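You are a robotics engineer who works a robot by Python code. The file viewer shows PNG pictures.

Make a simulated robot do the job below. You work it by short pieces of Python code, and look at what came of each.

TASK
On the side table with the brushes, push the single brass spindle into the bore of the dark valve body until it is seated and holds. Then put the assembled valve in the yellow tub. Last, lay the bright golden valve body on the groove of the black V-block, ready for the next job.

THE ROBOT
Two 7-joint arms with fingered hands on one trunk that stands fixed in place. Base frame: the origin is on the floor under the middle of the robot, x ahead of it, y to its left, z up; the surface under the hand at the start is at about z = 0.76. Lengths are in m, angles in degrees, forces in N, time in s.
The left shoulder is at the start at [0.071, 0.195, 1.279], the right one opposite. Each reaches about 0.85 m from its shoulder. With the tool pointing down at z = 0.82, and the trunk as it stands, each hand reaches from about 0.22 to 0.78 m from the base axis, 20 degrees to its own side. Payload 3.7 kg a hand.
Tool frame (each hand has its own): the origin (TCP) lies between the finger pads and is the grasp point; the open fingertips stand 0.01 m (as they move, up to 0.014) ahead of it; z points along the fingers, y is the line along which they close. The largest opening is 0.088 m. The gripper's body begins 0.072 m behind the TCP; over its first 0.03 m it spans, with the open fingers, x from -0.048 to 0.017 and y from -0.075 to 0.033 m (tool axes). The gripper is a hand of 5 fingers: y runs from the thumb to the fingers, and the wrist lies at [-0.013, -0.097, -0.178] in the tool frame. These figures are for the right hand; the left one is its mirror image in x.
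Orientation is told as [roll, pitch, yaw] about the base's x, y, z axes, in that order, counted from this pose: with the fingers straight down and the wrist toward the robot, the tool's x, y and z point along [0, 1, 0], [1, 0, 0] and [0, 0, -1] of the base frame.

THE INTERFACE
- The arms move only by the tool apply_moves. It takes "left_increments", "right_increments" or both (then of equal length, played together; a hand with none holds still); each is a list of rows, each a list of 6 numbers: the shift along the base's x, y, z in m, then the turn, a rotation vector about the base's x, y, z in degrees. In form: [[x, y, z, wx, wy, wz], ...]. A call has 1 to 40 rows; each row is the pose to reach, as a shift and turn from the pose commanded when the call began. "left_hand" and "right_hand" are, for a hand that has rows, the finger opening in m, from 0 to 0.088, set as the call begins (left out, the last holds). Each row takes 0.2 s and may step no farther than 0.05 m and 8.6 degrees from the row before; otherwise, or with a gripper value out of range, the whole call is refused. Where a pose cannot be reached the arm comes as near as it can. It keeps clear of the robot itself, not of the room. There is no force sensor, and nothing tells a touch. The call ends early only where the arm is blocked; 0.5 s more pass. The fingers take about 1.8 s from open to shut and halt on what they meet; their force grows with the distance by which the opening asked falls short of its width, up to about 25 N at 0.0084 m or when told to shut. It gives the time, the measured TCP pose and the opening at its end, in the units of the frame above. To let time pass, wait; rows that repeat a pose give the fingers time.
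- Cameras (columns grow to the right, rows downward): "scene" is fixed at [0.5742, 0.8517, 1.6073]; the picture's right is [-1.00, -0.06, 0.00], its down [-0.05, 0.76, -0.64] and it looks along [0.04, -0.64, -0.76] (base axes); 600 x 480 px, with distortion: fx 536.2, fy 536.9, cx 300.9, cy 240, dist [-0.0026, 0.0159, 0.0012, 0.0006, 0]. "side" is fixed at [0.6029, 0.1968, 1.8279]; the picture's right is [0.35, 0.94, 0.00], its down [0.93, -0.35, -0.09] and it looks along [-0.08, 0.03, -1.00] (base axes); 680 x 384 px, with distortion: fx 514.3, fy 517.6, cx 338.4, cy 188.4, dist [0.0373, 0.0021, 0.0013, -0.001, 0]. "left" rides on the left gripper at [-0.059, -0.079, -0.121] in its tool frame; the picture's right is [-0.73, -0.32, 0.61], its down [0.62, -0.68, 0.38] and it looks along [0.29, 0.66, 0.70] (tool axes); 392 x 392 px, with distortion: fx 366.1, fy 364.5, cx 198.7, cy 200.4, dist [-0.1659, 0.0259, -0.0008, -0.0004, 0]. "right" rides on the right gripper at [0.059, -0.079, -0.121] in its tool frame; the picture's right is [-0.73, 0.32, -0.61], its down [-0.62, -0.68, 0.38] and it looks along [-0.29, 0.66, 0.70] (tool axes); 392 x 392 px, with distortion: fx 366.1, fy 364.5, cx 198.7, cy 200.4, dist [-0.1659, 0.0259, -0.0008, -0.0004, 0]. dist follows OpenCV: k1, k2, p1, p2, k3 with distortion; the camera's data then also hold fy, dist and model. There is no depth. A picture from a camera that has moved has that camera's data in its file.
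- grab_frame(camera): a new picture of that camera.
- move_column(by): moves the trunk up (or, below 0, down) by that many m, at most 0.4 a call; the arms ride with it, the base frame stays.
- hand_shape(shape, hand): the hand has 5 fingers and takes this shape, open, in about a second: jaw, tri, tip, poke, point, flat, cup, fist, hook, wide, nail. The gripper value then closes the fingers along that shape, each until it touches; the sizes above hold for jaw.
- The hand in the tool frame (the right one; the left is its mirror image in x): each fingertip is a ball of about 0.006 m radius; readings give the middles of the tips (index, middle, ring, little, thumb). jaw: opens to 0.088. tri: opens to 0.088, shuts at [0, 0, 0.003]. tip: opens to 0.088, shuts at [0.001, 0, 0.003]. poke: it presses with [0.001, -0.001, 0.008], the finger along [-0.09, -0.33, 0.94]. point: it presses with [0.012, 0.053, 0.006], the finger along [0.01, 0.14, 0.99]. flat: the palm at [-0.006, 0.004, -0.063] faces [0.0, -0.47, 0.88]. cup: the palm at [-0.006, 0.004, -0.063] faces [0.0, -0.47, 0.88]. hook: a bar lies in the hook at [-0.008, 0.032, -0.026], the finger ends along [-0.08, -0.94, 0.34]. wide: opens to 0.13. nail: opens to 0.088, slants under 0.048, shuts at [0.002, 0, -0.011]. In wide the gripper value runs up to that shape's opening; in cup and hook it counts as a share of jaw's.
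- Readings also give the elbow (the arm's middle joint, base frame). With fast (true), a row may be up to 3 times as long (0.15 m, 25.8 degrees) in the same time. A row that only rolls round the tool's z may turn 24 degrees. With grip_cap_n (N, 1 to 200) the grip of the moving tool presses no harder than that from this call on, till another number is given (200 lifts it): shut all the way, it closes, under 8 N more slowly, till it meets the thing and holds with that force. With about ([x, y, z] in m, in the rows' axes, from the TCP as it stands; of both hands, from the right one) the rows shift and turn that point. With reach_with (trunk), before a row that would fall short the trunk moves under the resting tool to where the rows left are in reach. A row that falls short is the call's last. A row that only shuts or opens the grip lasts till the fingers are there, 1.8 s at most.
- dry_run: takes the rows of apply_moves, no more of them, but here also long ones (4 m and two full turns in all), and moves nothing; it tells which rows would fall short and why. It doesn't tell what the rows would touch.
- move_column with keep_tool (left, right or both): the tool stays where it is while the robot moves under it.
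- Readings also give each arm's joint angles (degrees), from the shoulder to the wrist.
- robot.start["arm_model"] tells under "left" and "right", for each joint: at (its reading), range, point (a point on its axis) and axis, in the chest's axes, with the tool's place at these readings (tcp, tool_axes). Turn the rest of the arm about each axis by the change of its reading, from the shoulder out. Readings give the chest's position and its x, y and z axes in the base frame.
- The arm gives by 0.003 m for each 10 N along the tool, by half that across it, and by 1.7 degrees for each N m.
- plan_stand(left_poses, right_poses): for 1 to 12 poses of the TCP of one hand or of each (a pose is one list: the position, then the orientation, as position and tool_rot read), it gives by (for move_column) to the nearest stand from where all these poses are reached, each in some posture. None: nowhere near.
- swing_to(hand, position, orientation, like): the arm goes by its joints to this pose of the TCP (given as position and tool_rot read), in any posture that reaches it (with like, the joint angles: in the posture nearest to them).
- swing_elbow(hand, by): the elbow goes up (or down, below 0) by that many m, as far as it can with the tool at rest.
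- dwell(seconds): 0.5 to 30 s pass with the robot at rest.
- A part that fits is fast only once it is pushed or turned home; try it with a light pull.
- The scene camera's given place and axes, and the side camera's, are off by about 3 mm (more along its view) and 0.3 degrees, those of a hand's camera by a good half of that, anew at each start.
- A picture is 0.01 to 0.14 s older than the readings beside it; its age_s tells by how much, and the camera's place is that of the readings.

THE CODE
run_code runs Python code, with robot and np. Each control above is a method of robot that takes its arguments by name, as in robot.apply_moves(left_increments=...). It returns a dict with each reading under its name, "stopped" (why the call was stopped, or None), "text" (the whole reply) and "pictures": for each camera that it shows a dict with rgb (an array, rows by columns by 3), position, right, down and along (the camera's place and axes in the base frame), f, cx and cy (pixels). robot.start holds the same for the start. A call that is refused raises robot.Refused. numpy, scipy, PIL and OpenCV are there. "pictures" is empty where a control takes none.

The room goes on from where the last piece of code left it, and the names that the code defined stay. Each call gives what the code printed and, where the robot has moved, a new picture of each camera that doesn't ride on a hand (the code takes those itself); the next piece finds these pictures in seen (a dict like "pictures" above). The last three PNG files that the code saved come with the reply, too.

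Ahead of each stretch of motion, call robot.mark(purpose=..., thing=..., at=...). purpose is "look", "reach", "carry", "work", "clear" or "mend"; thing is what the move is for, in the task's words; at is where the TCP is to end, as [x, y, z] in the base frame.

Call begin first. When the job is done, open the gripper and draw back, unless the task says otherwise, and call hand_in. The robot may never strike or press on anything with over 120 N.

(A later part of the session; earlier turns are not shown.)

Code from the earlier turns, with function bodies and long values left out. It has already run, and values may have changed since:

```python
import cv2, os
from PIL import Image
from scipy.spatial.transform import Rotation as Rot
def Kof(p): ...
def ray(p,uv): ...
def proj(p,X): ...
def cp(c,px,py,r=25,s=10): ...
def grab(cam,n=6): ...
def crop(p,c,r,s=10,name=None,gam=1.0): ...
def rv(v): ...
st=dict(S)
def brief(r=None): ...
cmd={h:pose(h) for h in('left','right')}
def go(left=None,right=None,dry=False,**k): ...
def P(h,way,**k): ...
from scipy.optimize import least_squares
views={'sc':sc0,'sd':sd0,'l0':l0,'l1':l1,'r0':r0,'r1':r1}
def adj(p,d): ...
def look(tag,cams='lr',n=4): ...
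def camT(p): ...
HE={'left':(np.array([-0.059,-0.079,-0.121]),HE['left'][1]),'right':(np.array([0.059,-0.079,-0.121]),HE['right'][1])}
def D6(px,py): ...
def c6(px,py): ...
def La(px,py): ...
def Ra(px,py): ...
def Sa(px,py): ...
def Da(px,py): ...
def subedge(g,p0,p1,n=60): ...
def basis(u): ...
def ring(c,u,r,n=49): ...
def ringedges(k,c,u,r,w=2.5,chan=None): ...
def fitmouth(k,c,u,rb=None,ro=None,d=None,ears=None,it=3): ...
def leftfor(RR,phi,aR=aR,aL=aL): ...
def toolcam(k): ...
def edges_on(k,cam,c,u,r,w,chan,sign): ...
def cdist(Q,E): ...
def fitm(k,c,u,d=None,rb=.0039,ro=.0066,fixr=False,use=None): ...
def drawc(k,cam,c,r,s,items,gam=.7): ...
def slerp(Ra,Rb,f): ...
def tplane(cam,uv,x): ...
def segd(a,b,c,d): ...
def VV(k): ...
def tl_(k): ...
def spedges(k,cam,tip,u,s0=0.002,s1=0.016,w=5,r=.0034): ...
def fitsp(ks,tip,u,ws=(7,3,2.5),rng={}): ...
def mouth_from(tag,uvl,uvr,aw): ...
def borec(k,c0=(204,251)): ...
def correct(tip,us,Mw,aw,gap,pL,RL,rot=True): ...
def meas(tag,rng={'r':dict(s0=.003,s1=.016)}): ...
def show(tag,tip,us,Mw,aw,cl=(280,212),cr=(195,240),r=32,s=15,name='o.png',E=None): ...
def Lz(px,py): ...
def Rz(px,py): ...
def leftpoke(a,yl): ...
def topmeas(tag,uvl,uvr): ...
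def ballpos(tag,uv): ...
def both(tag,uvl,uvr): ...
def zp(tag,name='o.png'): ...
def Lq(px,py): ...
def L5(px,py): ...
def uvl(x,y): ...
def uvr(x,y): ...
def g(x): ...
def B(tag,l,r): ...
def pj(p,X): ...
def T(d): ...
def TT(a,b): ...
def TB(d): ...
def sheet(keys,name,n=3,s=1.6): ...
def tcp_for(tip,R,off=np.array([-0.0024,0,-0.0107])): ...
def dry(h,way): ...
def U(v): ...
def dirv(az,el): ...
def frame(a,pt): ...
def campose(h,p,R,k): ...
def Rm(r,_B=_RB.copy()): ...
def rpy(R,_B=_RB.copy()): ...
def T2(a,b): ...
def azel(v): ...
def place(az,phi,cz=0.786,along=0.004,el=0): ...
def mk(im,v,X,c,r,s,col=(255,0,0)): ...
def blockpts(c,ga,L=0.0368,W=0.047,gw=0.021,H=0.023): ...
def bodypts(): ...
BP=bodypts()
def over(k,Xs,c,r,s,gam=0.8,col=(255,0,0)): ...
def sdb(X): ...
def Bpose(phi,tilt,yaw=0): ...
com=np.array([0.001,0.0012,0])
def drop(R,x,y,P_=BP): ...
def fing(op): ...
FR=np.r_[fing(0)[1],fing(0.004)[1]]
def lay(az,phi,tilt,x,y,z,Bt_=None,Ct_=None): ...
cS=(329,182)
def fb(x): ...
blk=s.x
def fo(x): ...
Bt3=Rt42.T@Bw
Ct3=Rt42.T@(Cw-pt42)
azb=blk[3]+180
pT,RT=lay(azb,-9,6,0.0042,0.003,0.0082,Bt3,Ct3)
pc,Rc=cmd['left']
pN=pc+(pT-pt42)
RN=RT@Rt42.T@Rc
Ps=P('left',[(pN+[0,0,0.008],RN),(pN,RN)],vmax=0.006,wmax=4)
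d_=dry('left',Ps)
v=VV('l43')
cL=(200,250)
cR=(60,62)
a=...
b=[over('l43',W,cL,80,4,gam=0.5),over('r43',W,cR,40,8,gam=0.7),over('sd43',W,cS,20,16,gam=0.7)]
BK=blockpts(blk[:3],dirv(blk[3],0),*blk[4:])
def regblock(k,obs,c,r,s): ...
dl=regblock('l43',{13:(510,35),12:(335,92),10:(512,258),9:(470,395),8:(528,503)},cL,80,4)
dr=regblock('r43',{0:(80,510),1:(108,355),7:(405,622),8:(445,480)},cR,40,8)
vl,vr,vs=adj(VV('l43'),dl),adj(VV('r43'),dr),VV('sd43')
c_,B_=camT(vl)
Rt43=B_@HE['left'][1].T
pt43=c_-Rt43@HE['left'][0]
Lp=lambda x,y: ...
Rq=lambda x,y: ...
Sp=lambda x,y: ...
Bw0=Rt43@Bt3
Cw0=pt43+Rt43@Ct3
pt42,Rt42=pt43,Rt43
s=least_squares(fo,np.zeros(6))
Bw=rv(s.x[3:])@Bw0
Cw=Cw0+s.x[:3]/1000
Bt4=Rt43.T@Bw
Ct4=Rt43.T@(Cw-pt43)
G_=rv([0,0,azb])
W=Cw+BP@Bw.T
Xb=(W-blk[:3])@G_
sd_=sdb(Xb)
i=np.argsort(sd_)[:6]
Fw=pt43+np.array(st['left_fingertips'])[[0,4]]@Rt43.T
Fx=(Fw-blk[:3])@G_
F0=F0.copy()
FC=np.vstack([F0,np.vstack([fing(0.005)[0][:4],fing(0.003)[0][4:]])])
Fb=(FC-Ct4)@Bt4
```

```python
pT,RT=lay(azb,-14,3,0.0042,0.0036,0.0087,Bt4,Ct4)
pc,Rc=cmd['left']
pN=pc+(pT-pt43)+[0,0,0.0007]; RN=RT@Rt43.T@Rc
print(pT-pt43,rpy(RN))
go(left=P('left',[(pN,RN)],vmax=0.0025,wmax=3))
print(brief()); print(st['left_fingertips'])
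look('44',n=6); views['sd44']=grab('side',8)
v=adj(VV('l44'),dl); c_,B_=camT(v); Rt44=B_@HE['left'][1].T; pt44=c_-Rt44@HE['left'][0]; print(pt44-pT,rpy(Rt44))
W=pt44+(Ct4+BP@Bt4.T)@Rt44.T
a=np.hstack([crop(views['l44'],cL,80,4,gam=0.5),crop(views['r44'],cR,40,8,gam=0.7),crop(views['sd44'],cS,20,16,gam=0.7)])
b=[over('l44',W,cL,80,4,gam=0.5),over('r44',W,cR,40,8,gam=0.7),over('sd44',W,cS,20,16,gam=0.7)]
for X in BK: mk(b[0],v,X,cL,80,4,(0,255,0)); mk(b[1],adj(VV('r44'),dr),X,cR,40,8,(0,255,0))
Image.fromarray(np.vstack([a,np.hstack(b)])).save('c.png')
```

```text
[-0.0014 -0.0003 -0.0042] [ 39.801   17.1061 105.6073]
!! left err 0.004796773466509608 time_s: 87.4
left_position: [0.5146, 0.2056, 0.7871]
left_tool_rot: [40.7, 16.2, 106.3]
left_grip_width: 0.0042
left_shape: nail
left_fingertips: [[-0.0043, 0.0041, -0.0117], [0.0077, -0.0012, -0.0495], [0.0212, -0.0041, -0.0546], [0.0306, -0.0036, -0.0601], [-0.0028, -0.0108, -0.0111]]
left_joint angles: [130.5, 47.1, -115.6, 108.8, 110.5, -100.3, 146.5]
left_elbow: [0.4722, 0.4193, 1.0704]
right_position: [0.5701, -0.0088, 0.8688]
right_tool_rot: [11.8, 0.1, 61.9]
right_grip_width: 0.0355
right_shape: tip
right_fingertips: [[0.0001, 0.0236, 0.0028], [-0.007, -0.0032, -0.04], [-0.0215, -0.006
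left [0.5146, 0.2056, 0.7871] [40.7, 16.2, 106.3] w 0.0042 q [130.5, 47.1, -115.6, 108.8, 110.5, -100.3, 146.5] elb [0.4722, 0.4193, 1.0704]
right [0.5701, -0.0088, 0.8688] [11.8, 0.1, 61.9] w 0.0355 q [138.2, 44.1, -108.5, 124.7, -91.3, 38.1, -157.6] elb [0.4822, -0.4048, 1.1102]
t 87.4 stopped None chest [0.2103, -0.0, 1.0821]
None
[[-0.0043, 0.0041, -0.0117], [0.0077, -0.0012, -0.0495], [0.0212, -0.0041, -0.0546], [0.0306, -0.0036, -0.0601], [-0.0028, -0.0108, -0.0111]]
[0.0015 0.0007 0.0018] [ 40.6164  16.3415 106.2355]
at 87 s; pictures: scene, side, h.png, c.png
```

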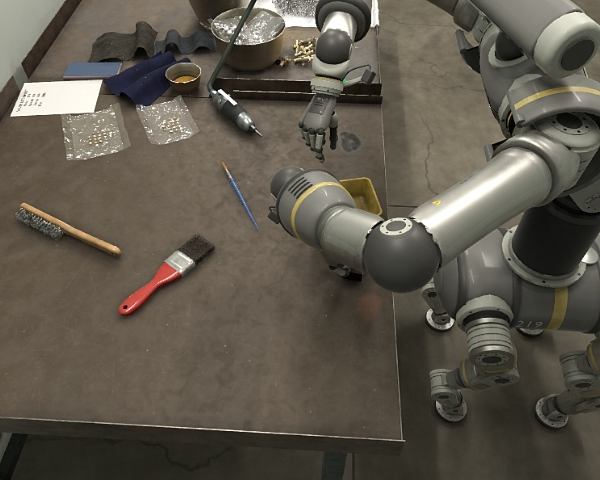

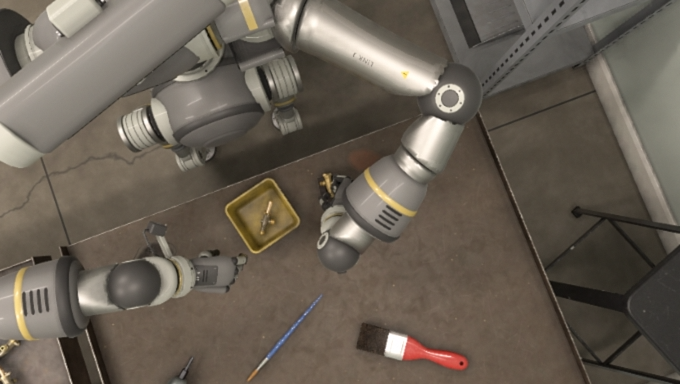

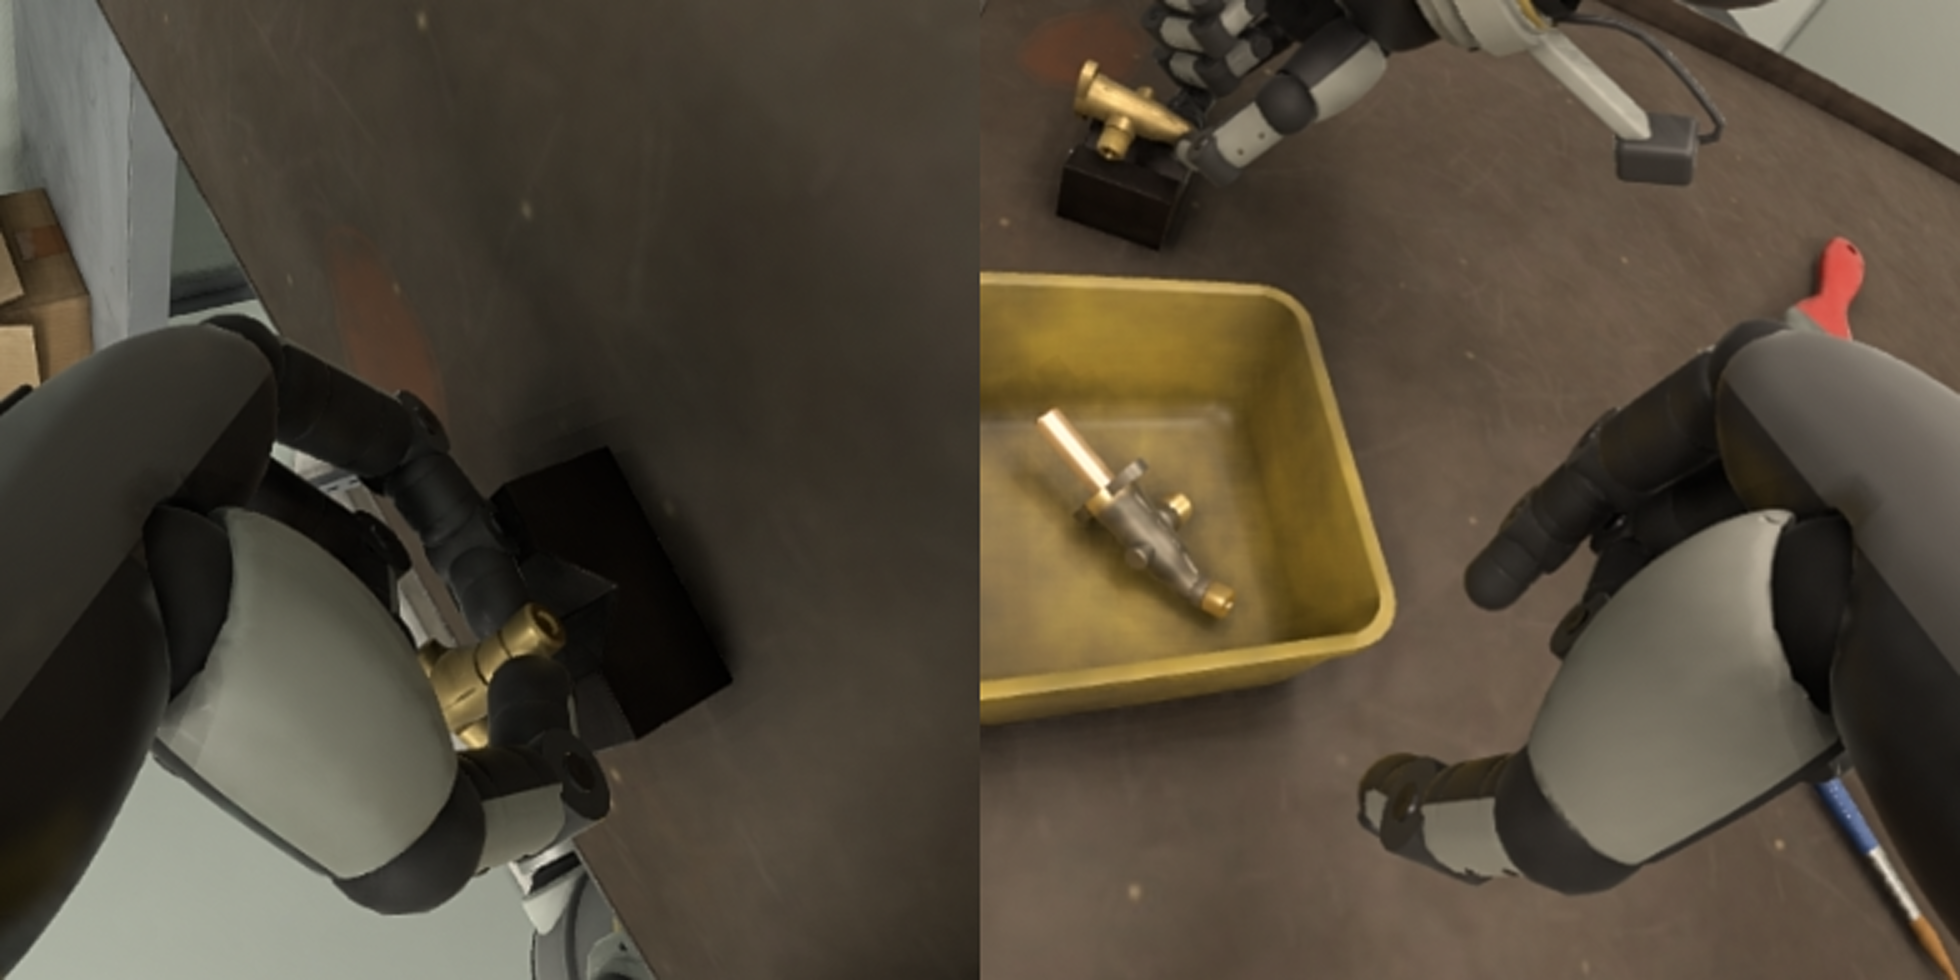

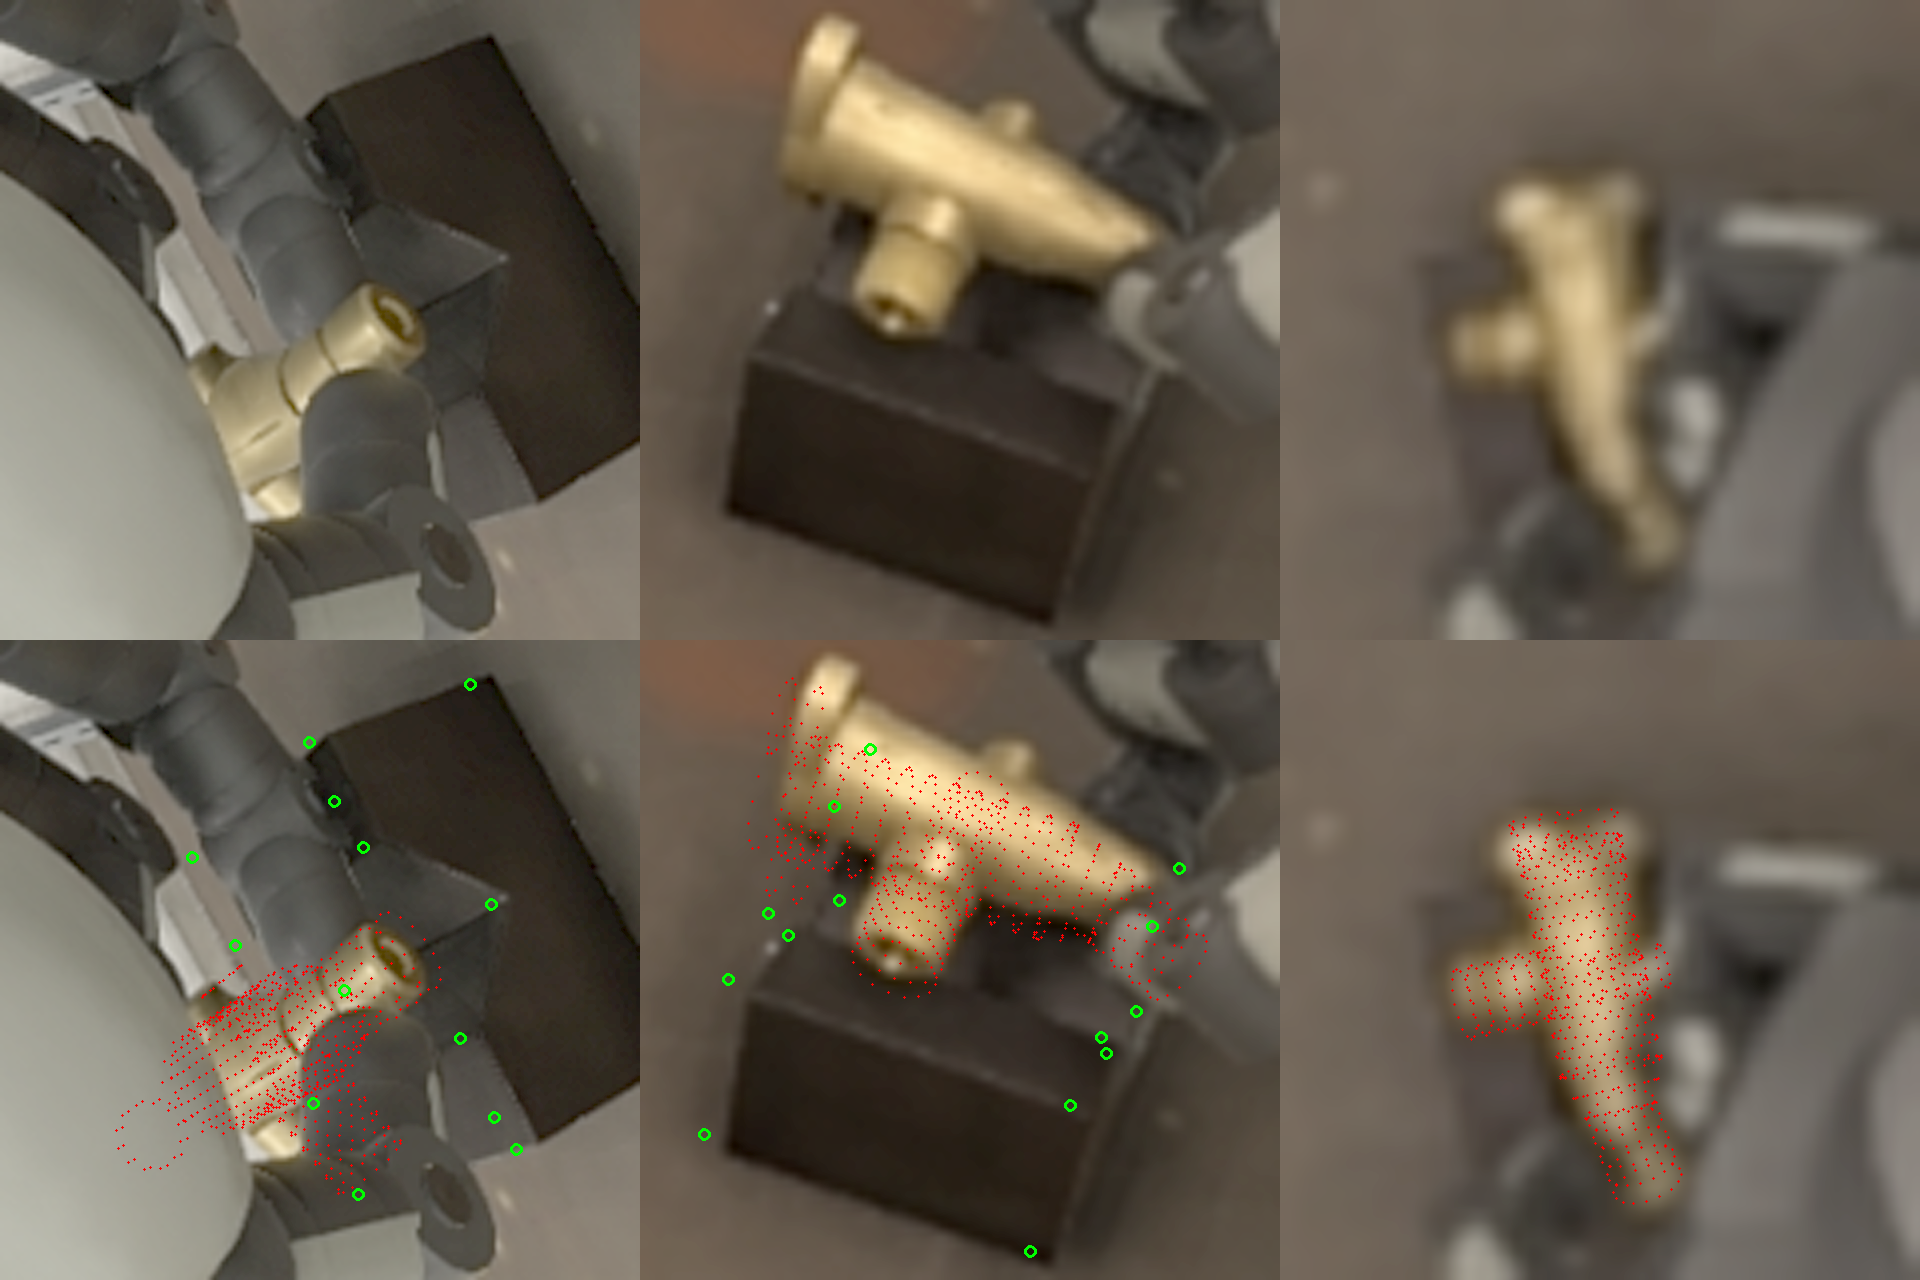

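```python
views['sc44']=grab('scene',12); views['l44']=grab('left',16); views['r44']=grab('right',16)
dl=regblock('l44',{13:(492,37),12:(326,95),10:(505,258),9:(482,392),8:(538,502)},cL,80,4)
dr=regblock('r44',{0:(85,510),1:(110,355),7:(412,622),8:(450,480)},cR,40,8)
vl,vr,vs=adj(VV('l44'),dl),adj(VV('r44'),dr),VV('sd44')
c_,B_=camT(vl); Rt44=B_@HE['left'][1].T; pt44=c_-Rt44@HE['left'][0]; print('true tool',pt44,rpy(Rt44))
obs=[(vl,(-25.4,0,-7),Lp(397,318),1),(vl,(-16.5,0,-0.3),Lp(308,388),0.5),(vl,(-0.4,-9,0),Lp(198,352),1),
(vr,(1,17.4,0),Rq(252,305),1),(vr,(18,0,14),Rq(190,35),1),(vr,(18.5,0,0.5),Rq(170,120),0.7),(vr,(-11,0,0.3),Rq(428,218),0.5),(vr,(-0.4,-9,0),Rq(370,118),0.7),
(vs,(1,17.4,0),Sp(178,350),1.5),(vs,(18,0,14),Sp(238,205),1.5),(vs,(18,0,-13),Sp(340,192),1),(vs,(10,0,0.5),Sp(298,270),1.5),(vs,(-24,0,-6),Sp(372,545),1.5)]
Bw0=Rt44@Bt4; Cw0=pt44+Rt44@Ct4; pt42,Rt42=pt44,Rt44
s=least_squares(fo,np.zeros(6)); print(s.x.round(1),s.fun.round(1))
Bw=rv(s.x[3:])@Bw0; Cw=Cw0+s.x[:3]/1000
Bt5=Rt44.T@Bw; Ct5=Rt44.T@(Cw-pt44)
print('in block frame',(G_.T@(Cw-blk[:3])*1000).round(1),'phi,tilt,yaw',Rot.from_matrix(G_.T@Bw).as_euler('xyz',degrees=True))
W=Cw+BP@Bw.T; Xb=(W-blk[:3])@G_; sd_=sdb(Xb); i=np.argsort(sd_)[:2]; print((sd_[i]*1000).round(1),(BP[i]*1000).round(1),(Xb[i]*1000).round(1)); print('lowest',Xb[np.argmin(Xb[:,2])]*1000, 'lowest nozzle',Xb[BP[:,0]<-0.015][np.argmin(Xb[BP[:,0]<-0.015][:,2])]*1000)
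Fw=pt44+np.array(st['left_fingertips'])[[0,4]]@Rt44.T; Fx=(Fw-blk[:3])@G_; print('balls',(Fx*1000).round(1),sdb(Fx)-0.006); print('tool axes in block',(G_.T@Rt44).T.round(2))
def dr_(k,v,c,r,s,gam):
    im=crop(views[k],c,r,s,gam=gam).copy(); raw=im.copy()
    uv=(proj(v,BK)-(np.array(c)-r)+.5)*s-.5
    for e in [(i,i+1) for i in list(range(6))+list(range(7,13))]+[(i,i+7) for i in range(1,6)]: cv2.line(im,tuple(uv[e[0]].astype(int).tolist()),tuple(uv[e[1]].astype(int).tolist()),(0,255,0),1)
    for X in Fw:
        u=(pj(v,X)-(np.array(c)-r)+.5)*s-.5; cv2.circle(im,tuple(int(x) for x in u),int(0.006/np.linalg.norm(X-v['position'])*Kof(v)[0,0]*s),(255,0,0),1)
    return np.vstack([raw,im])
Image.fromarray(np.hstack([dr_('l44',vl,(208,235),40,8,0.4),dr_('r44',vr,(80,56),20,16,0.45),dr_('sc44',VV('sc44'),(347,265),20,16,0.45)])).save('c.png')
```

```text
l44 [-0.4  0.1  1.1] [-0.01 -0.04  0.05] 1.24
r44 [-0.6 -0.5 -0.7] [ 0.08 -0.13  0.03] 0.38
true tool [0.512  0.2053 0.7885] [ 40.6685  16.2865 106.2493]
[ 1.  -0.2  2.3  4.   4.8 -1.4] [ 0.2  0.3  0.8 -0.6 -1.2  0.7  1.6  0.6 -0.3  0.6  0.2 -0.2  0.4  0.9
  0.1  1.2  0.7  0.2  1.9 -1.2 -1.   0.3  0.4 -1.2 -1.  -1.8  0.6  0.4
 -0.4]
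in block frame [ 3.1  2.5 14.5] phi,tilt,yaw [-17.2795  -2.5913  -1.1554]
[5.1 5.2] [[ 1.5 17.4 -4.5]
 [-0.3 17.4 -4.3]] [[ 5.3 17.7  5.1]
 [ 3.5 17.8  5.2]]
lowest [20.1704 -1.0305  0.7461] lowest nozzle [-19.4687   1.8785   3.0765]
balls [[-13.8  -3.4  10.4]
 [-18.7  10.   15.1]] [0.0066 0.0091]
tool axes in block [[ 0.76  0.17  0.63]
 [ 0.43 -0.86 -0.28]
 [ 0.49  0.48 -0.73]]
at 87 s; pictures: c.png
```

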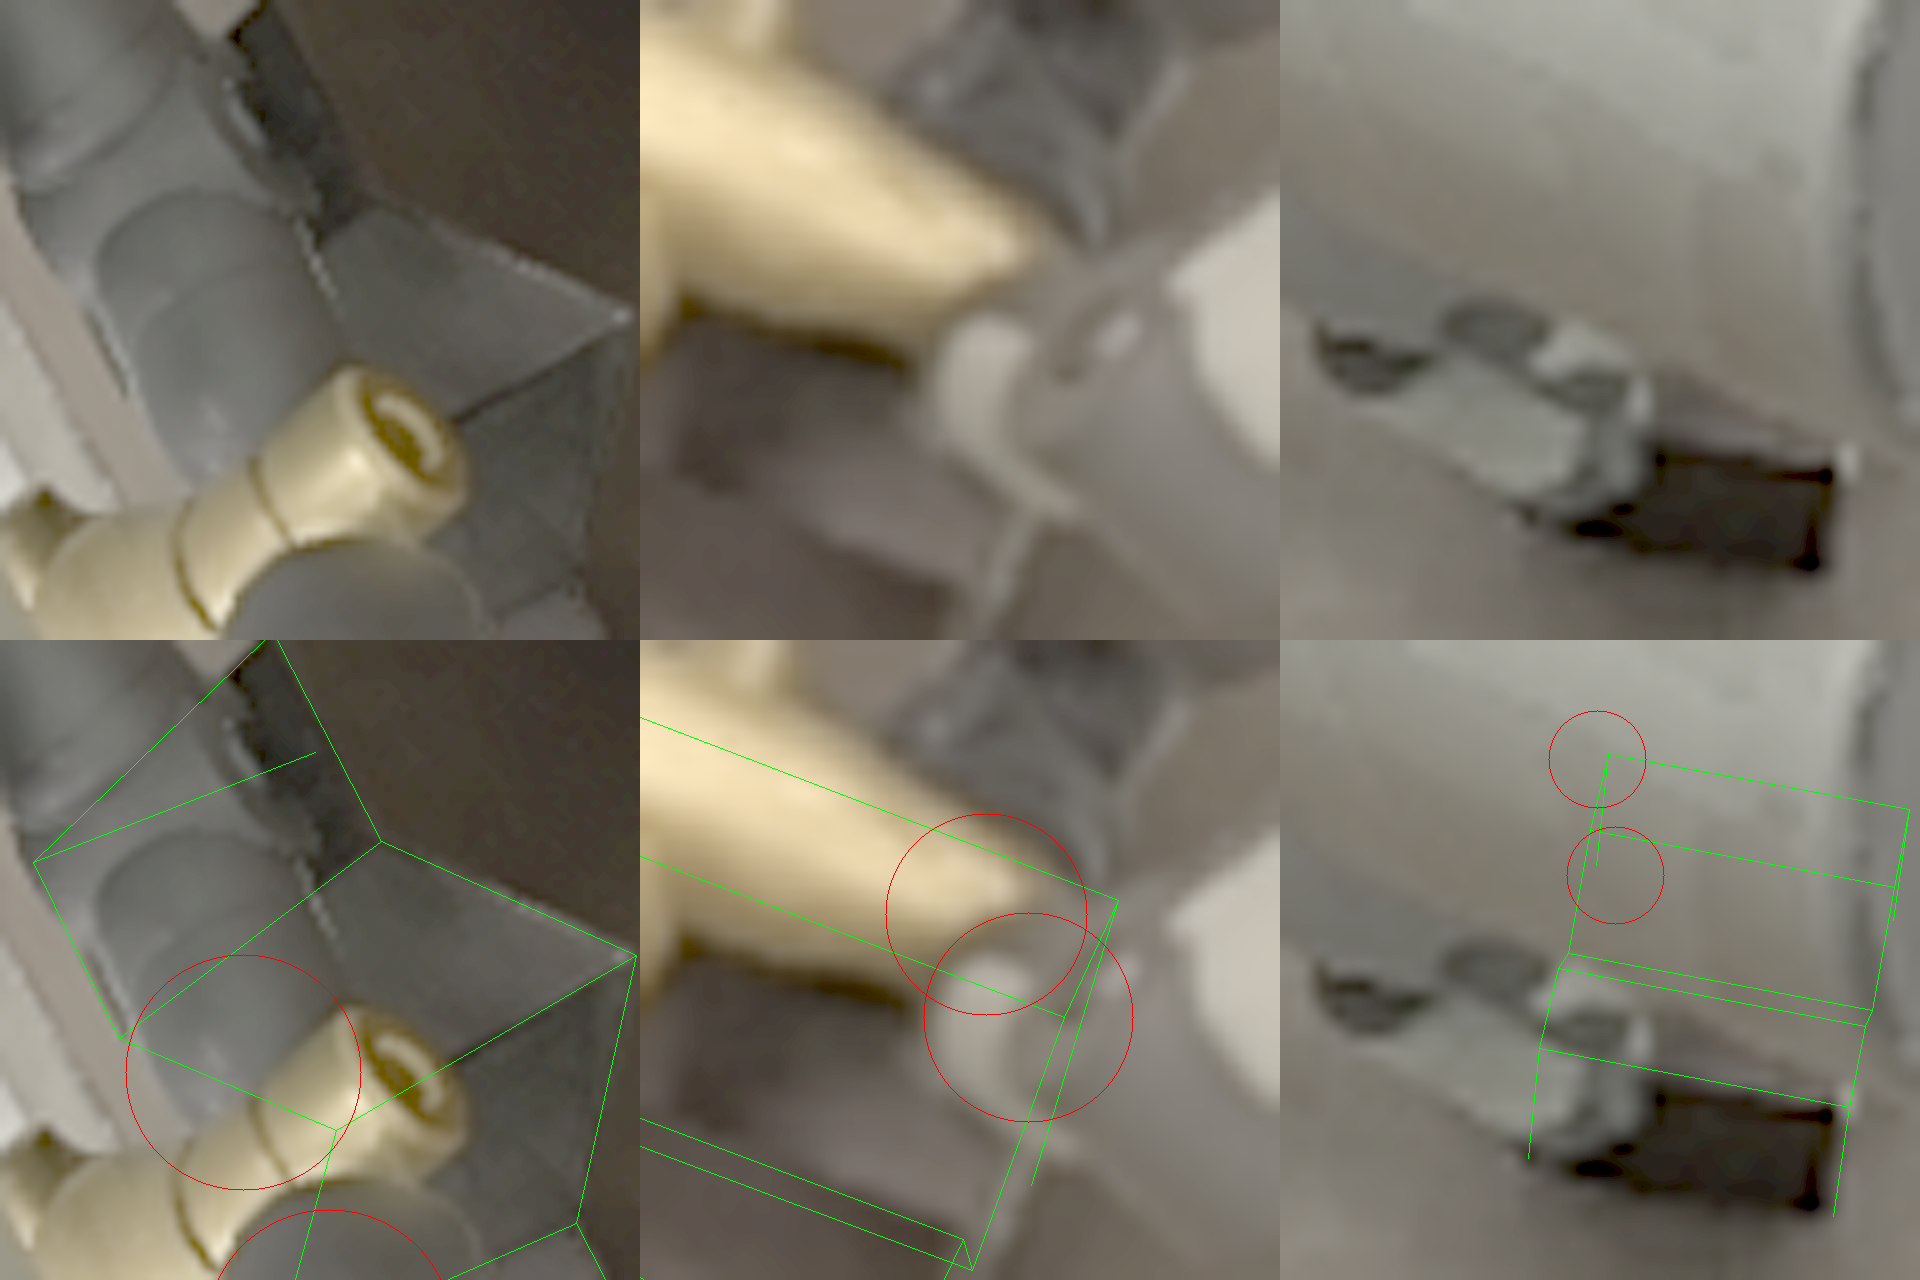

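```python
v=VV('l30'); c_,B_=camT(v); Rt30=B_@HE['left'][1].T; pt30=c_-Rt30@HE['left'][0]
vr30=VV('r30')
def intool(px,py,x):
    o,d=ray(vr30,c6(px-980,py)); o=Rt30.T@(o-pt30); d=Rt30.T@d
    return o+d*(x-o[0])/d[0],d
for n,(px,py,x) in dict(ball=(1457,515,-0.0025),dip=(1537,447,-0.009),pip=(1556,293,-0.011),mcp=(1333,93,-0.006),tball=(1362,578,-0.0025),tip_=(1238,655,-0.010),nail=(1470,555,-0.0025),mdip=(1330,433,0.002)).items():
    X,d=intool(px,py,x); print(n,(X*1000).round(1),d.round(2),'block frame now',((pt44+Rt44@X-blk[:3])@G_*1000).round(1))
o,d=ray(vl,cp((208,235),243,118,40,8)); o=Rt44.T@(o-pt44); d=Rt44.T@d
for x in(-0.007,-0.009,-0.011,-0.013): print(x,((o+d*(x-o[0])/d[0])*1000).round(1))
Image.fromarray(crop(views['r30'],(170,170),100,5,gam=0.6)).save('c.png')
```

```text
ball [-2.5  7.4 -8.8] [0.87 0.04 0.5 ] block frame now [-9.6 -4.5  8.5]
dip [ -9.   21.4 -12.6] [0.86 0.15 0.49] block frame now [-10.5 -19.5   3.3]
pip [-11.   34.6 -29.4] [0.89 0.27 0.38] block frame now [-14.6 -39.2  10.5]
mcp [ -6.   26.6 -64.6] [0.97 0.21 0.08] block frame now [-31.4 -48.4  41.5]
tball [ -2.5  -8.8 -10.9] [ 0.87 -0.08  0.48] block frame now [-17.5   8.4  14.5]
tip_ [-10.  -26.9 -18.1] [ 0.86 -0.24  0.45] block frame now [-34.5  19.3  20.2]
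nail [-2.5  5.2 -2.2] [0.84 0.02 0.54] block frame now [-7.3  0.6  4.3]
mdip [  2.    1.1 -29. ] [ 0.93 -0.01  0.36] block frame now [-18.8  -8.   27.8]
-0.007 [-7.  29.9 -1.3]
-0.009 [-9.  25.8 -5.9]
-0.011 [-11.   21.6 -10.5]
-0.013 [-13.   17.4 -15.1]
at 87 s; pictures: c.png
```

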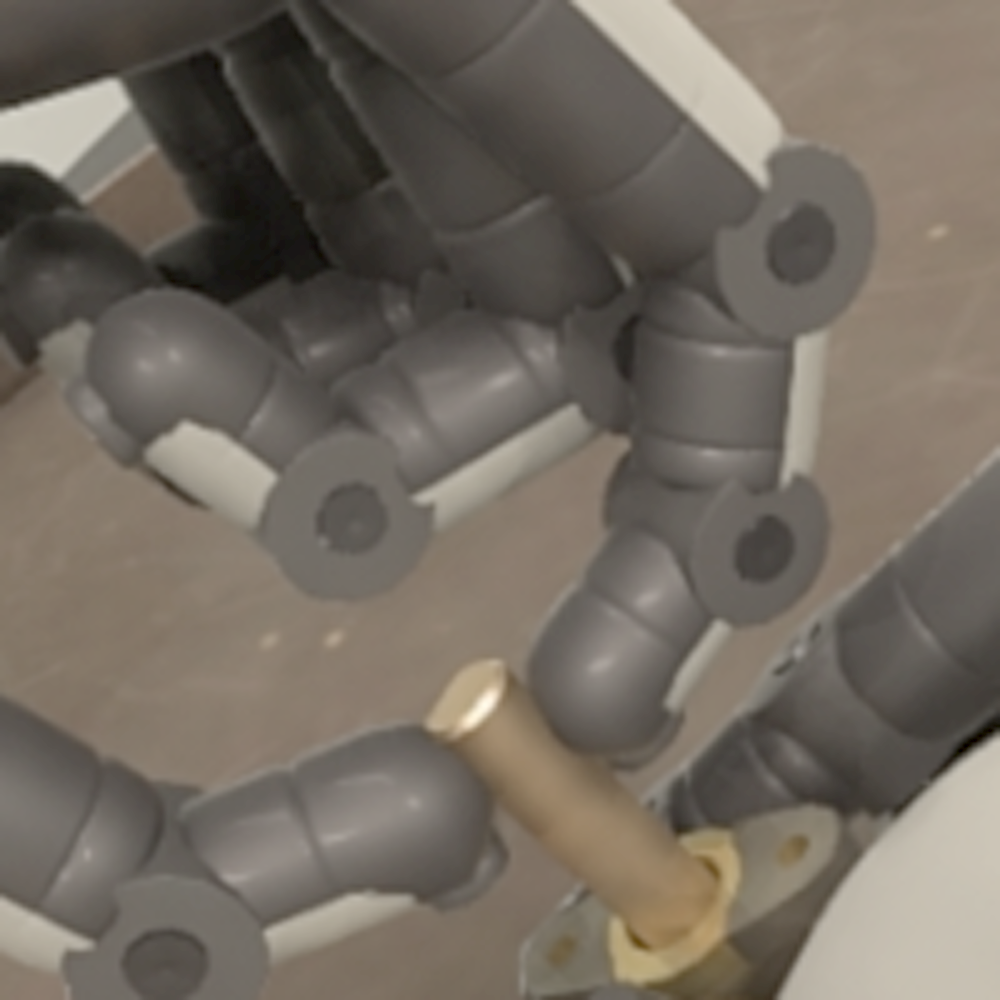

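```python
def fpts(opI,opT):
    out=[]
    def disc(c,r,hw):
        for sx in(-1,1):
            for th in np.linspace(0,2*np.pi,12,endpoint=False): out.append(np.array(c)+[sx*hw,r*np.cos(th),r*np.sin(th)])
    def ball(c,r):
        for az in range(0,360,45):
            for el in(-60,-20,20,60): out.append(np.array(c)+r*dirv(az,el))
    xi=-4.5
    disc((xi,19.5+opI,-14),5.5,6.8); disc((xi,33+opI*.7,-30),6.5,7.5); disc((xi,12+opI,-12),6,5); ball((xi,5.3+opI,-10.8),6); disc((xi,3.5+opI,-5),1.2,3)
    disc((-2.5,-28.5-opT,-19),7.5,8); disc((-2.5,-18-opT,-14),7,6); ball((-2.5,-10.5-opT,-11.5),6.5); disc((-2.5,-7-opT,-5),1.2,3)
    return np.array(out)/1000
Fnow=(pt44+fpts(0,0)@Rt44.T-blk[:3])@G_; print('finger clearance now',sdb(Fnow).min()*1000, (pt43+fpts(0,0)@Rt43.T-blk[:3])[:,2].min())
FP=np.vstack([fpts(0,0),fpts(5,3)])
for nm,(B_,C_) in dict(g3=(Bt3,Ct3),g5=(Bt5,Ct5)).items():
  Fb=(FP-C_)@B_
  for phi in (-30,-25,-20,-15,-10):
    for tilt in (4,10):
      x=0.003+tilt*0.00025; y=0.002
      R=Bpose(phi,tilt); zb=drop(R,x,y); zf=drop(R,x,y,Fb); z=max(zb,zf)
      p,Rr_=lay(azb,phi,tilt,x,y,z,B_,C_)
      print(nm,phi,tilt,'z body %.1f fing %.1f'%(zb*1000,zf*1000),((p-pt44)*1000).round(1),rpy(Rr_).round(1))
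```

```text
finger clearance now -0.8710193344289017 0.0007934766848791686
g3 -30 4 z body 12.6 fing 7.2 [ 1.4  2.2 -0.1] [ 34.8  -6.4 109.7]
g3 -30 10 z body 12.6 fing 4.8 [0.6 2.4 1.1] [ 29.5  -3.4 110.2]
g3 -25 4 z body 11.5 fing 7.4 [ 1.2  1.6 -1.1] [ 37.2  -2.1 109.2]
g3 -25 10 z body 11.5 fing 5.8 [0.4 1.7 0.2] [ 32.    0.9 109.3]
g3 -20 4 z body 10.2 fing 8.7 [ 1.1  0.9 -2.1] [ 39.6   2.3 108.9]
g3 -20 10 z body 10.3 fing 7.3 [ 0.2  1.1 -0.8] [ 34.4   5.2 108.5]
g3 -15 4 z body 8.9 fing 10.4 [ 1.   0.3 -1.6] [ 42.1   6.7 108.7]
g3 -15 10 z body 8.9 fing 9.0 [ 0.1  0.5 -1.7] [ 36.7   9.5 108. ]
g3 -10 4 z body 7.5 fing 12.4 [ 0.8 -0.3  0.8] [ 44.5  11.  108.7]
g3 -10 10 z body 7.6 fing 11.0 [-0.1 -0.1  0.7] [ 39.1  13.9 107.6]
g5 -30 4 z body 12.6 fing 9.9 [ 0.6  2.5 -1.3] [ 28.9   7.8 105.1]
g5 -30 10 z body 12.6 fing 8.4 [-0.1  2.7 -0.2] [ 23.4  10.3 104.2]
g5 -25 4 z body 11.5 fing 11.4 [ 0.5  1.8 -2.3] [ 31.   12.3 105.1]
g5 -25 10 z body 11.5 fing 10.0 [-0.2  1.9 -1.1] [ 25.4  14.8 103.8]
g5 -20 4 z body 10.2 fing 14.0 [0.3 1.  0.5] [ 33.2  16.8 105.3]
g5 -20 10 z body 10.3 fing 12.5 [-0.4  1.2  0.2] [ 27.5  19.3 103.5]
g5 -15 4 z body 8.9 fing 16.0 [0.2 0.3 2.9] [ 35.5  21.3 105.7]
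g5 -15 10 z body 8.9 fing 14.5 [-0.6  0.5  2.5] [ 29.6  23.8 103.5]
g5 -10 4 z body 7.5 fing 18.6 [ 0.  -0.4  5.8] [ 37.9  25.8 106.3]
g5 -10 10 z body 7.6 fing 17.2 [-0.8 -0.2  5.5] [ 31.8  28.3 103.5]
at 87 s; pictures: none, as the robot has not moved
```

```python
pT=pt44+[0.0002,0.0013,-0.0003]; RT=Rm((33.5,7,107))
print('finger clearance',sdb((pT+FP@RT.T-blk[:3])@G_).min()*1000)
for B_,C_ in((Bt3,Ct3),(Bt4,Ct4),(Bt5,Ct5)):
    Bw=RT@B_; Cw=pT+RT@C_; print((G_.T@(Cw-blk[:3])*1000).round(1),Rot.from_matrix(G_.T@Bw).as_euler('xyz',degrees=True).round(1),(sdb((Cw+BP@Bw.T-blk[:3])@G_).min()*1000).round(1))
pN=pT+[0.001,0.001,0.0006]; RN=Rm((32.5,7.4,106.3))
Ps=P('left',[(pN,RN)],vmax=0.003,wmax=4.5); d_=dry('left',Ps); print(len(Ps),d_); assert 'every row' in d_
robot.mark(purpose='mend',thing='golden valve body',at=[float(x) for x in pT])
go(left=Ps)
print(brief()); print(st['left_fingertips'])
look('45',n=8); views['sd45']=grab('side',8)
Image.fromarray(np.hstack([crop(views['l45'],cL,80,4,gam=0.5),crop(views['r45'],cR,40,8,gam=0.7),crop(views['sd45'],cS,20,16,gam=0.7)])).save('c.png')
```

```text
finger clearance 3.102266665856223
[ 5.6  1.4 10.4] [-18.8  11.6  -1.2] 0.1
[ 4.5  2.9 12.2] [-25.6   5.2   1.7] 0.5
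[ 3.6  3.3 14.4] [-28.7  -0.4   1.4] 2.1
4 every row is in reach
left [0.5119, 0.2066, 0.7895] [33.7, 7.1, 107.2] w 0.0028 q [132.8, 43.7, -118.4, 111.2, 108.8, -102.0, 158.5] elb [0.4836, 0.4071, 1.0805]
right [0.57, -0.0106, 0.8703] [11.7, 0.0, 61.9] w 0.0355 q [138.2, 44.1, -108.5, 124.6, -91.3, 38.1, -157.7] elb [0.479, -0.4061, 1.1118]
t 88.6 stopped None chest [0.2101, 0.0002, 1.0828]
None
[[-0.0033, 0.0048, -0.0108], [0.0077, -0.0012, -0.0495], [0.0212, -0.0041, -0.0546], [0.0306, -0.0036, -0.0601], [-0.0025, -0.0112, -0.0111]]
at 89 s; pictures: scene, side, h.png, c.png
```

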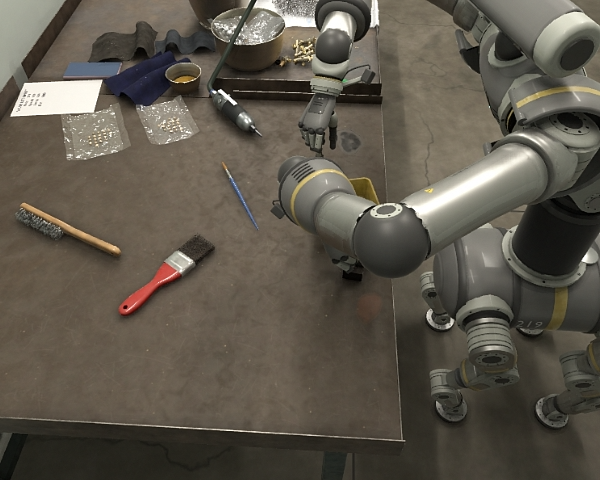

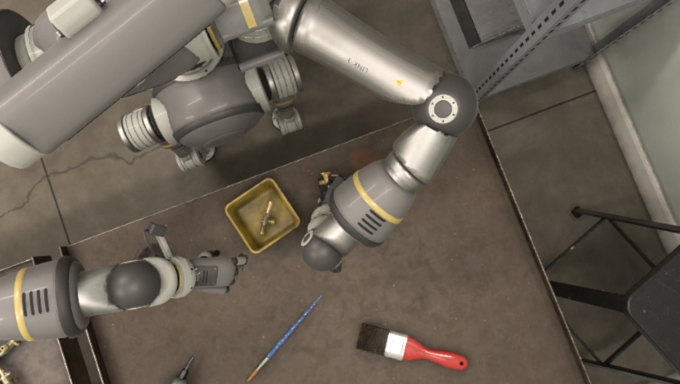

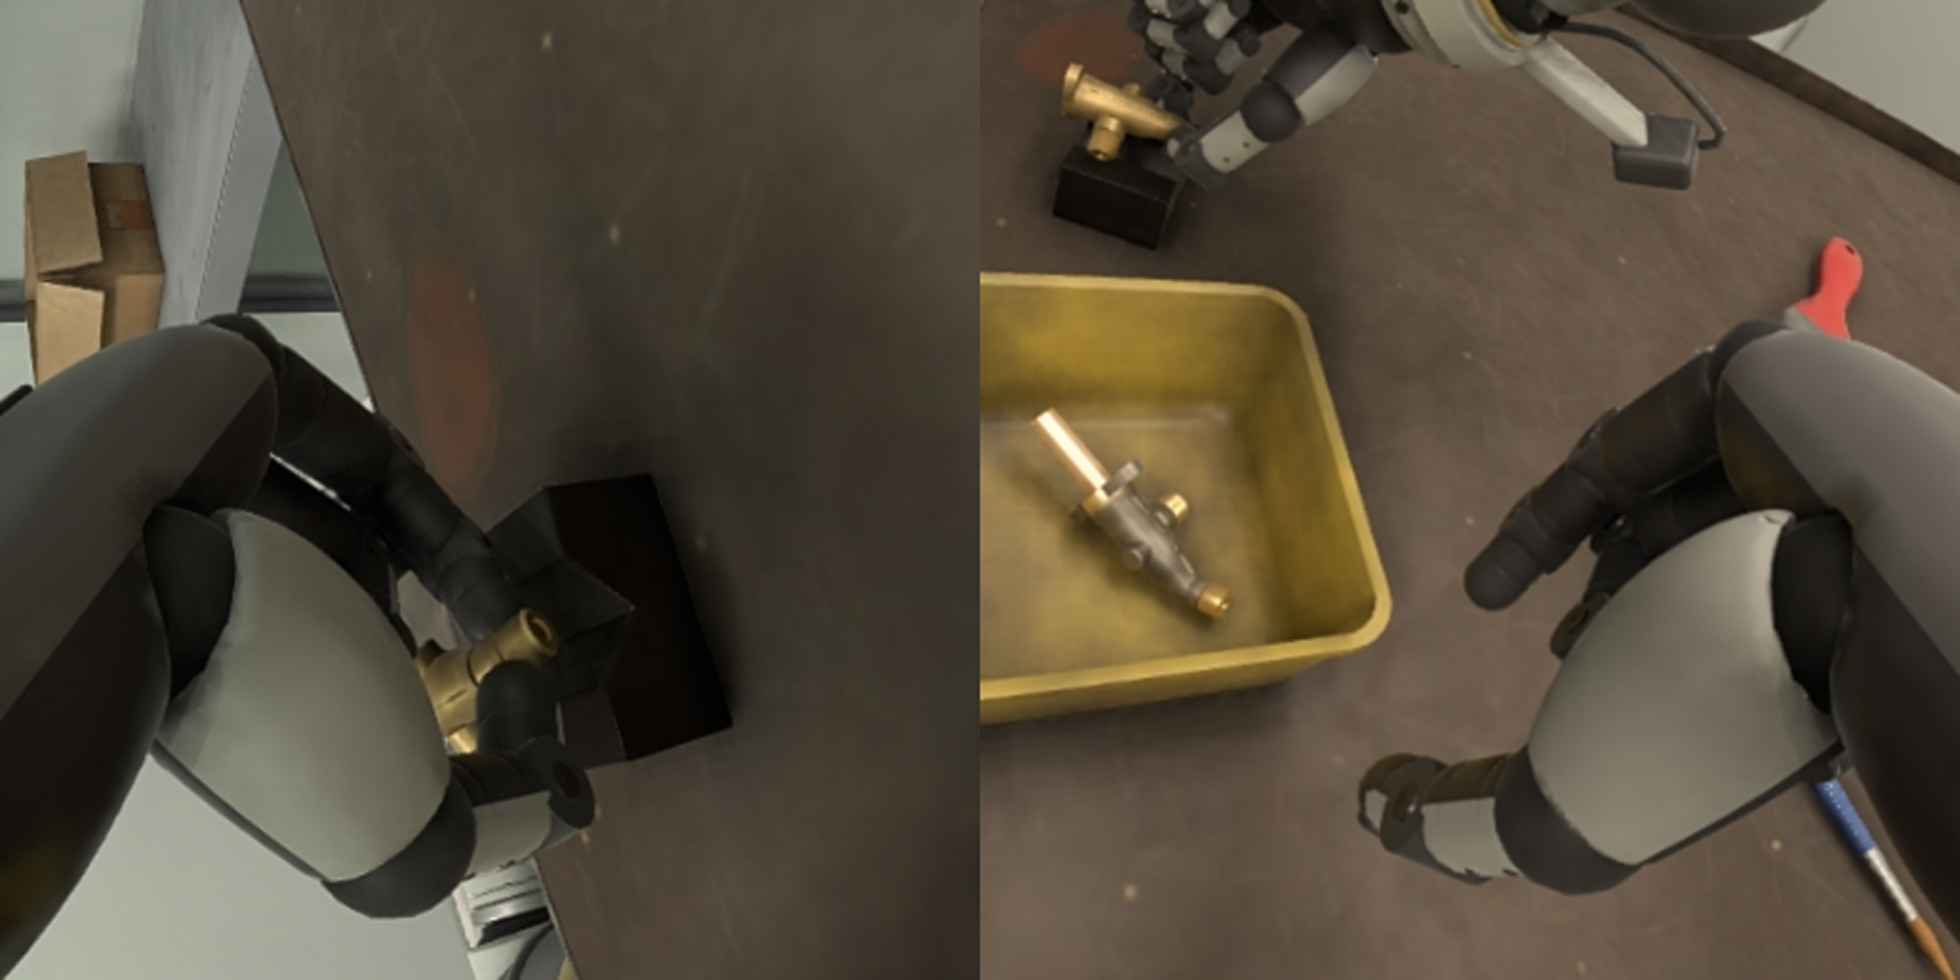

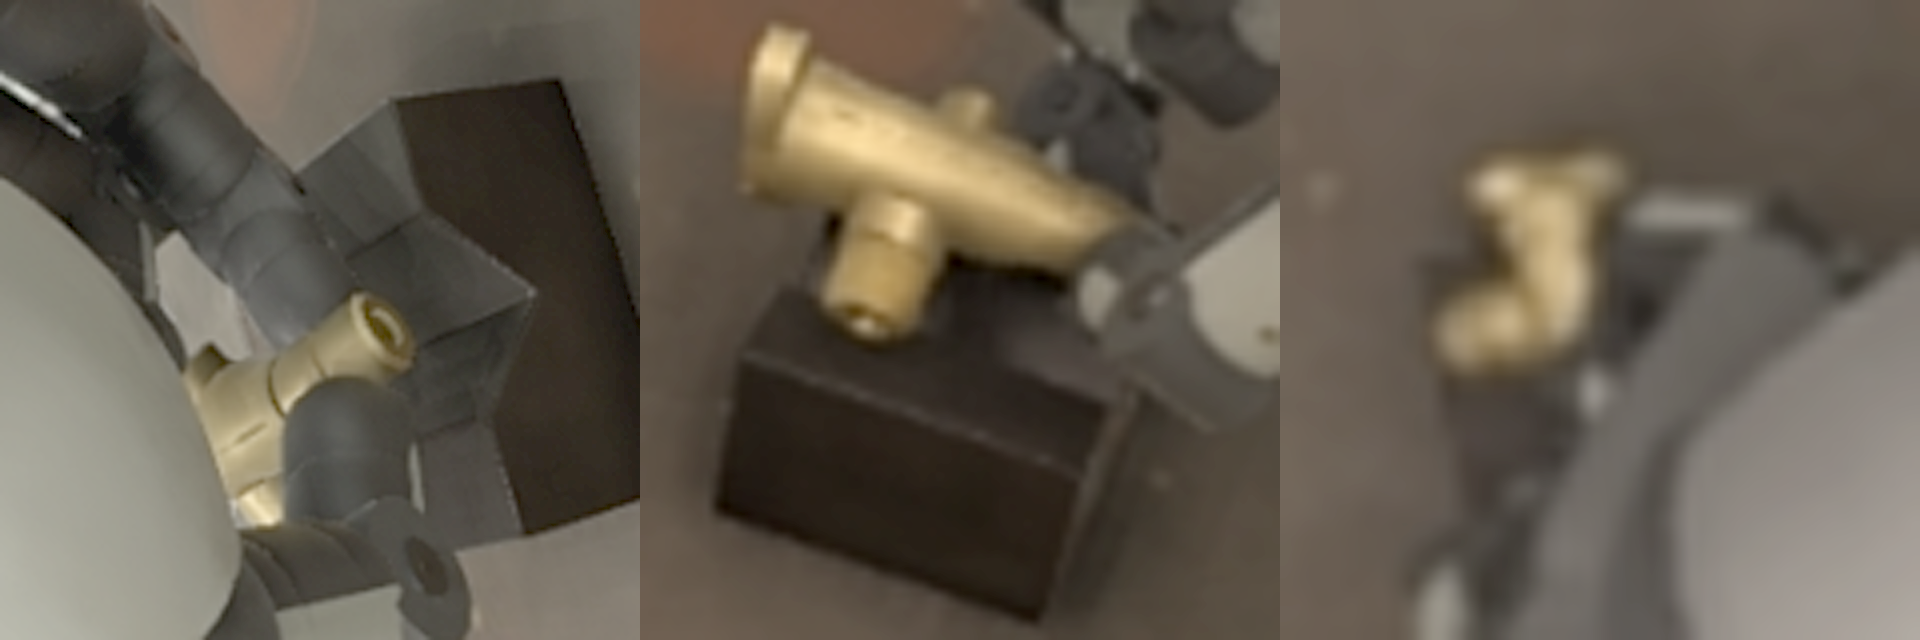

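```python
dl=regblock('l45',{13:(558,80),12:(392,103),11:(428,212),10:(533,293),9:(485,425),8:(522,535)},cL,80,4)
dr=regblock('r45',{0:(75,510),1:(100,355),7:(402,622),8:(440,478)},cR,40,8)
vl,vr,vs=adj(VV('l45'),dl),adj(VV('r45'),dr),VV('sd45')
c_,B_=camT(vl); Rt45=B_@HE['left'][1].T; pt45=c_-Rt45@HE['left'][0]; print('true tool',pt45,rpy(Rt45))
obs=[(vl,(-25.4,0,-7),Lp(383,330),1),(vl,(-16.5,0,-0.3),Lp(295,393),0.5),(vl,(-0.4,-9,0),Lp(195,352),1),
(vr,(1,17.4,0),Rq(228,312),1),(vr,(18,0,14),Rq(140,45),1),(vr,(18.5,0,0.5),Rq(130,118),0.7),(vr,(-11,0,0.3),Rq(395,207),0.5),(vr,(-0.4,-9,0),Rq(328,103),0.7),
(vs,(1,17.4,0),Sp(165,342),1.5),(vs,(18,0,14),Sp(205,187),1.5),(vs,(18,0,-13),Sp(325,175),1),(vs,(10,0,0.5),Sp(275,250),1.5)]
Bw0=Rt45@Bt5; Cw0=pt45+Rt45@Ct5; pt42,Rt42=pt45,Rt45
s=least_squares(fo,np.zeros(6)); print(s.x.round(1),s.fun.round(1))
Bw=rv(s.x[3:])@Bw0; Cw=Cw0+s.x[:3]/1000
Bt6=Rt45.T@Bw; Ct6=Rt45.T@(Cw-pt45)
print('in block frame',(G_.T@(Cw-blk[:3])*1000).round(1),'phi,tilt,yaw',Rot.from_matrix(G_.T@Bw).as_euler('xyz',degrees=True))
W=Cw+BP@Bw.T; Xb=(W-blk[:3])@G_; sd_=sdb(Xb); i=np.argsort(sd_)[:1]; print((sd_[i]*1000).round(1),(BP[i]*1000).round(1),(Xb[i]*1000).round(1)); print('lowest',Xb[np.argmin(Xb[:,2])]*1000)
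print('finger clearance',sdb((pt45+FP@Rt45.T-blk[:3])@G_).min()*1000)
```

```text
l45 [1.5 0.1 1.2] [-0.08  0.08 -0.04] 1.86
r45 [-0.3 -0.2 -0.4] [ 0.03 -0.07  0.04] 0.29
true tool [0.5124 0.2063 0.7889] [ 33.7508   7.2503 107.1285]
[-2.5  0.2  0.3 -7.2  0.2  1. ] [ 0.5  0.3  0.5 -0.6 -1.3  1.1  1.3  0.1 -0.4  0.4 -0.1  0.3  0.3  0.5
  0.1  1.2  1.   0.1  2.  -1.3 -1.1  0.3  0.7 -1.  -0.7  0.6 -0.1]
in block frame [ 5.8  3.8 15.4] phi,tilt,yaw [-21.2087   0.2869   2.4482]
[4.9] [[ 1.5 17.4 -4.5]] [[ 6.6 18.5  4.9]]
lowest [25.3934  0.5107  1.0392]
finger clearance 3.6911613323079564
at 89 s; pictures: none, as the robot has not moved
```

```python
pT,RT=lay(azb,-21,4,0.0043,0.0025,0.0106,Bt6,Ct6)
print('finger clearance',sdb((pT+FP@RT.T-blk[:3])@G_).min()*1000,(pT-pt45)*1000,rpy(RT))
pc,Rc=cmd['left']; pN=pc+pT-pt45; RN=RT@Rt45.T@Rc
robot.mark(purpose='carry',thing='golden valve body',at=[float(x) for x in pT])
go(left=P('left',[(pN,RN)],vmax=0.0025,wmax=3))
print(brief()); print(st['left_fingertips'],pN)
look('46',n=8); views['sd46']=grab('side',8)
Image.fromarray(np.hstack([crop(views['l46'],cL,80,4,gam=0.5),crop(views['r46'],cR,40,8,gam=0.7),crop(views['sd46'],cS,20,16,gam=0.7)])).save('c.png')
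```

```text
finger clearance -0.12570219037721928 [ 2.0975  0.4042 -3.9539] [ 30.4255   8.9806 104.203 ]
left [0.5155, 0.2068, 0.7838] [30.1, 8.8, 104.2] w 0.0028 q [133.0, 44.3, -118.3, 113.6, 104.7, -100.1, 158.7] elb [0.4836, 0.4103, 1.0825]
right [0.57, -0.0105, 0.87] [11.7, 0.0, 61.9] w 0.0355 q [138.1, 44.1, -108.5, 124.6, -91.3, 38.1, -157.7] elb [0.4821, -0.405, 1.1102]
t 89.5 stopped None chest [0.21, 0.0002, 1.0829]
None
[[-0.0033, 0.0048, -0.0108], [0.0077, -0.0012, -0.0495], [0.0212, -0.0041, -0.0546], [0.0306, -0.0036, -0.0601], [-0.0025, -0.0112, -0.0111]] [0.5153 0.208  0.7849]
at 89 s; pictures: scene, side, h.png, c.png
```

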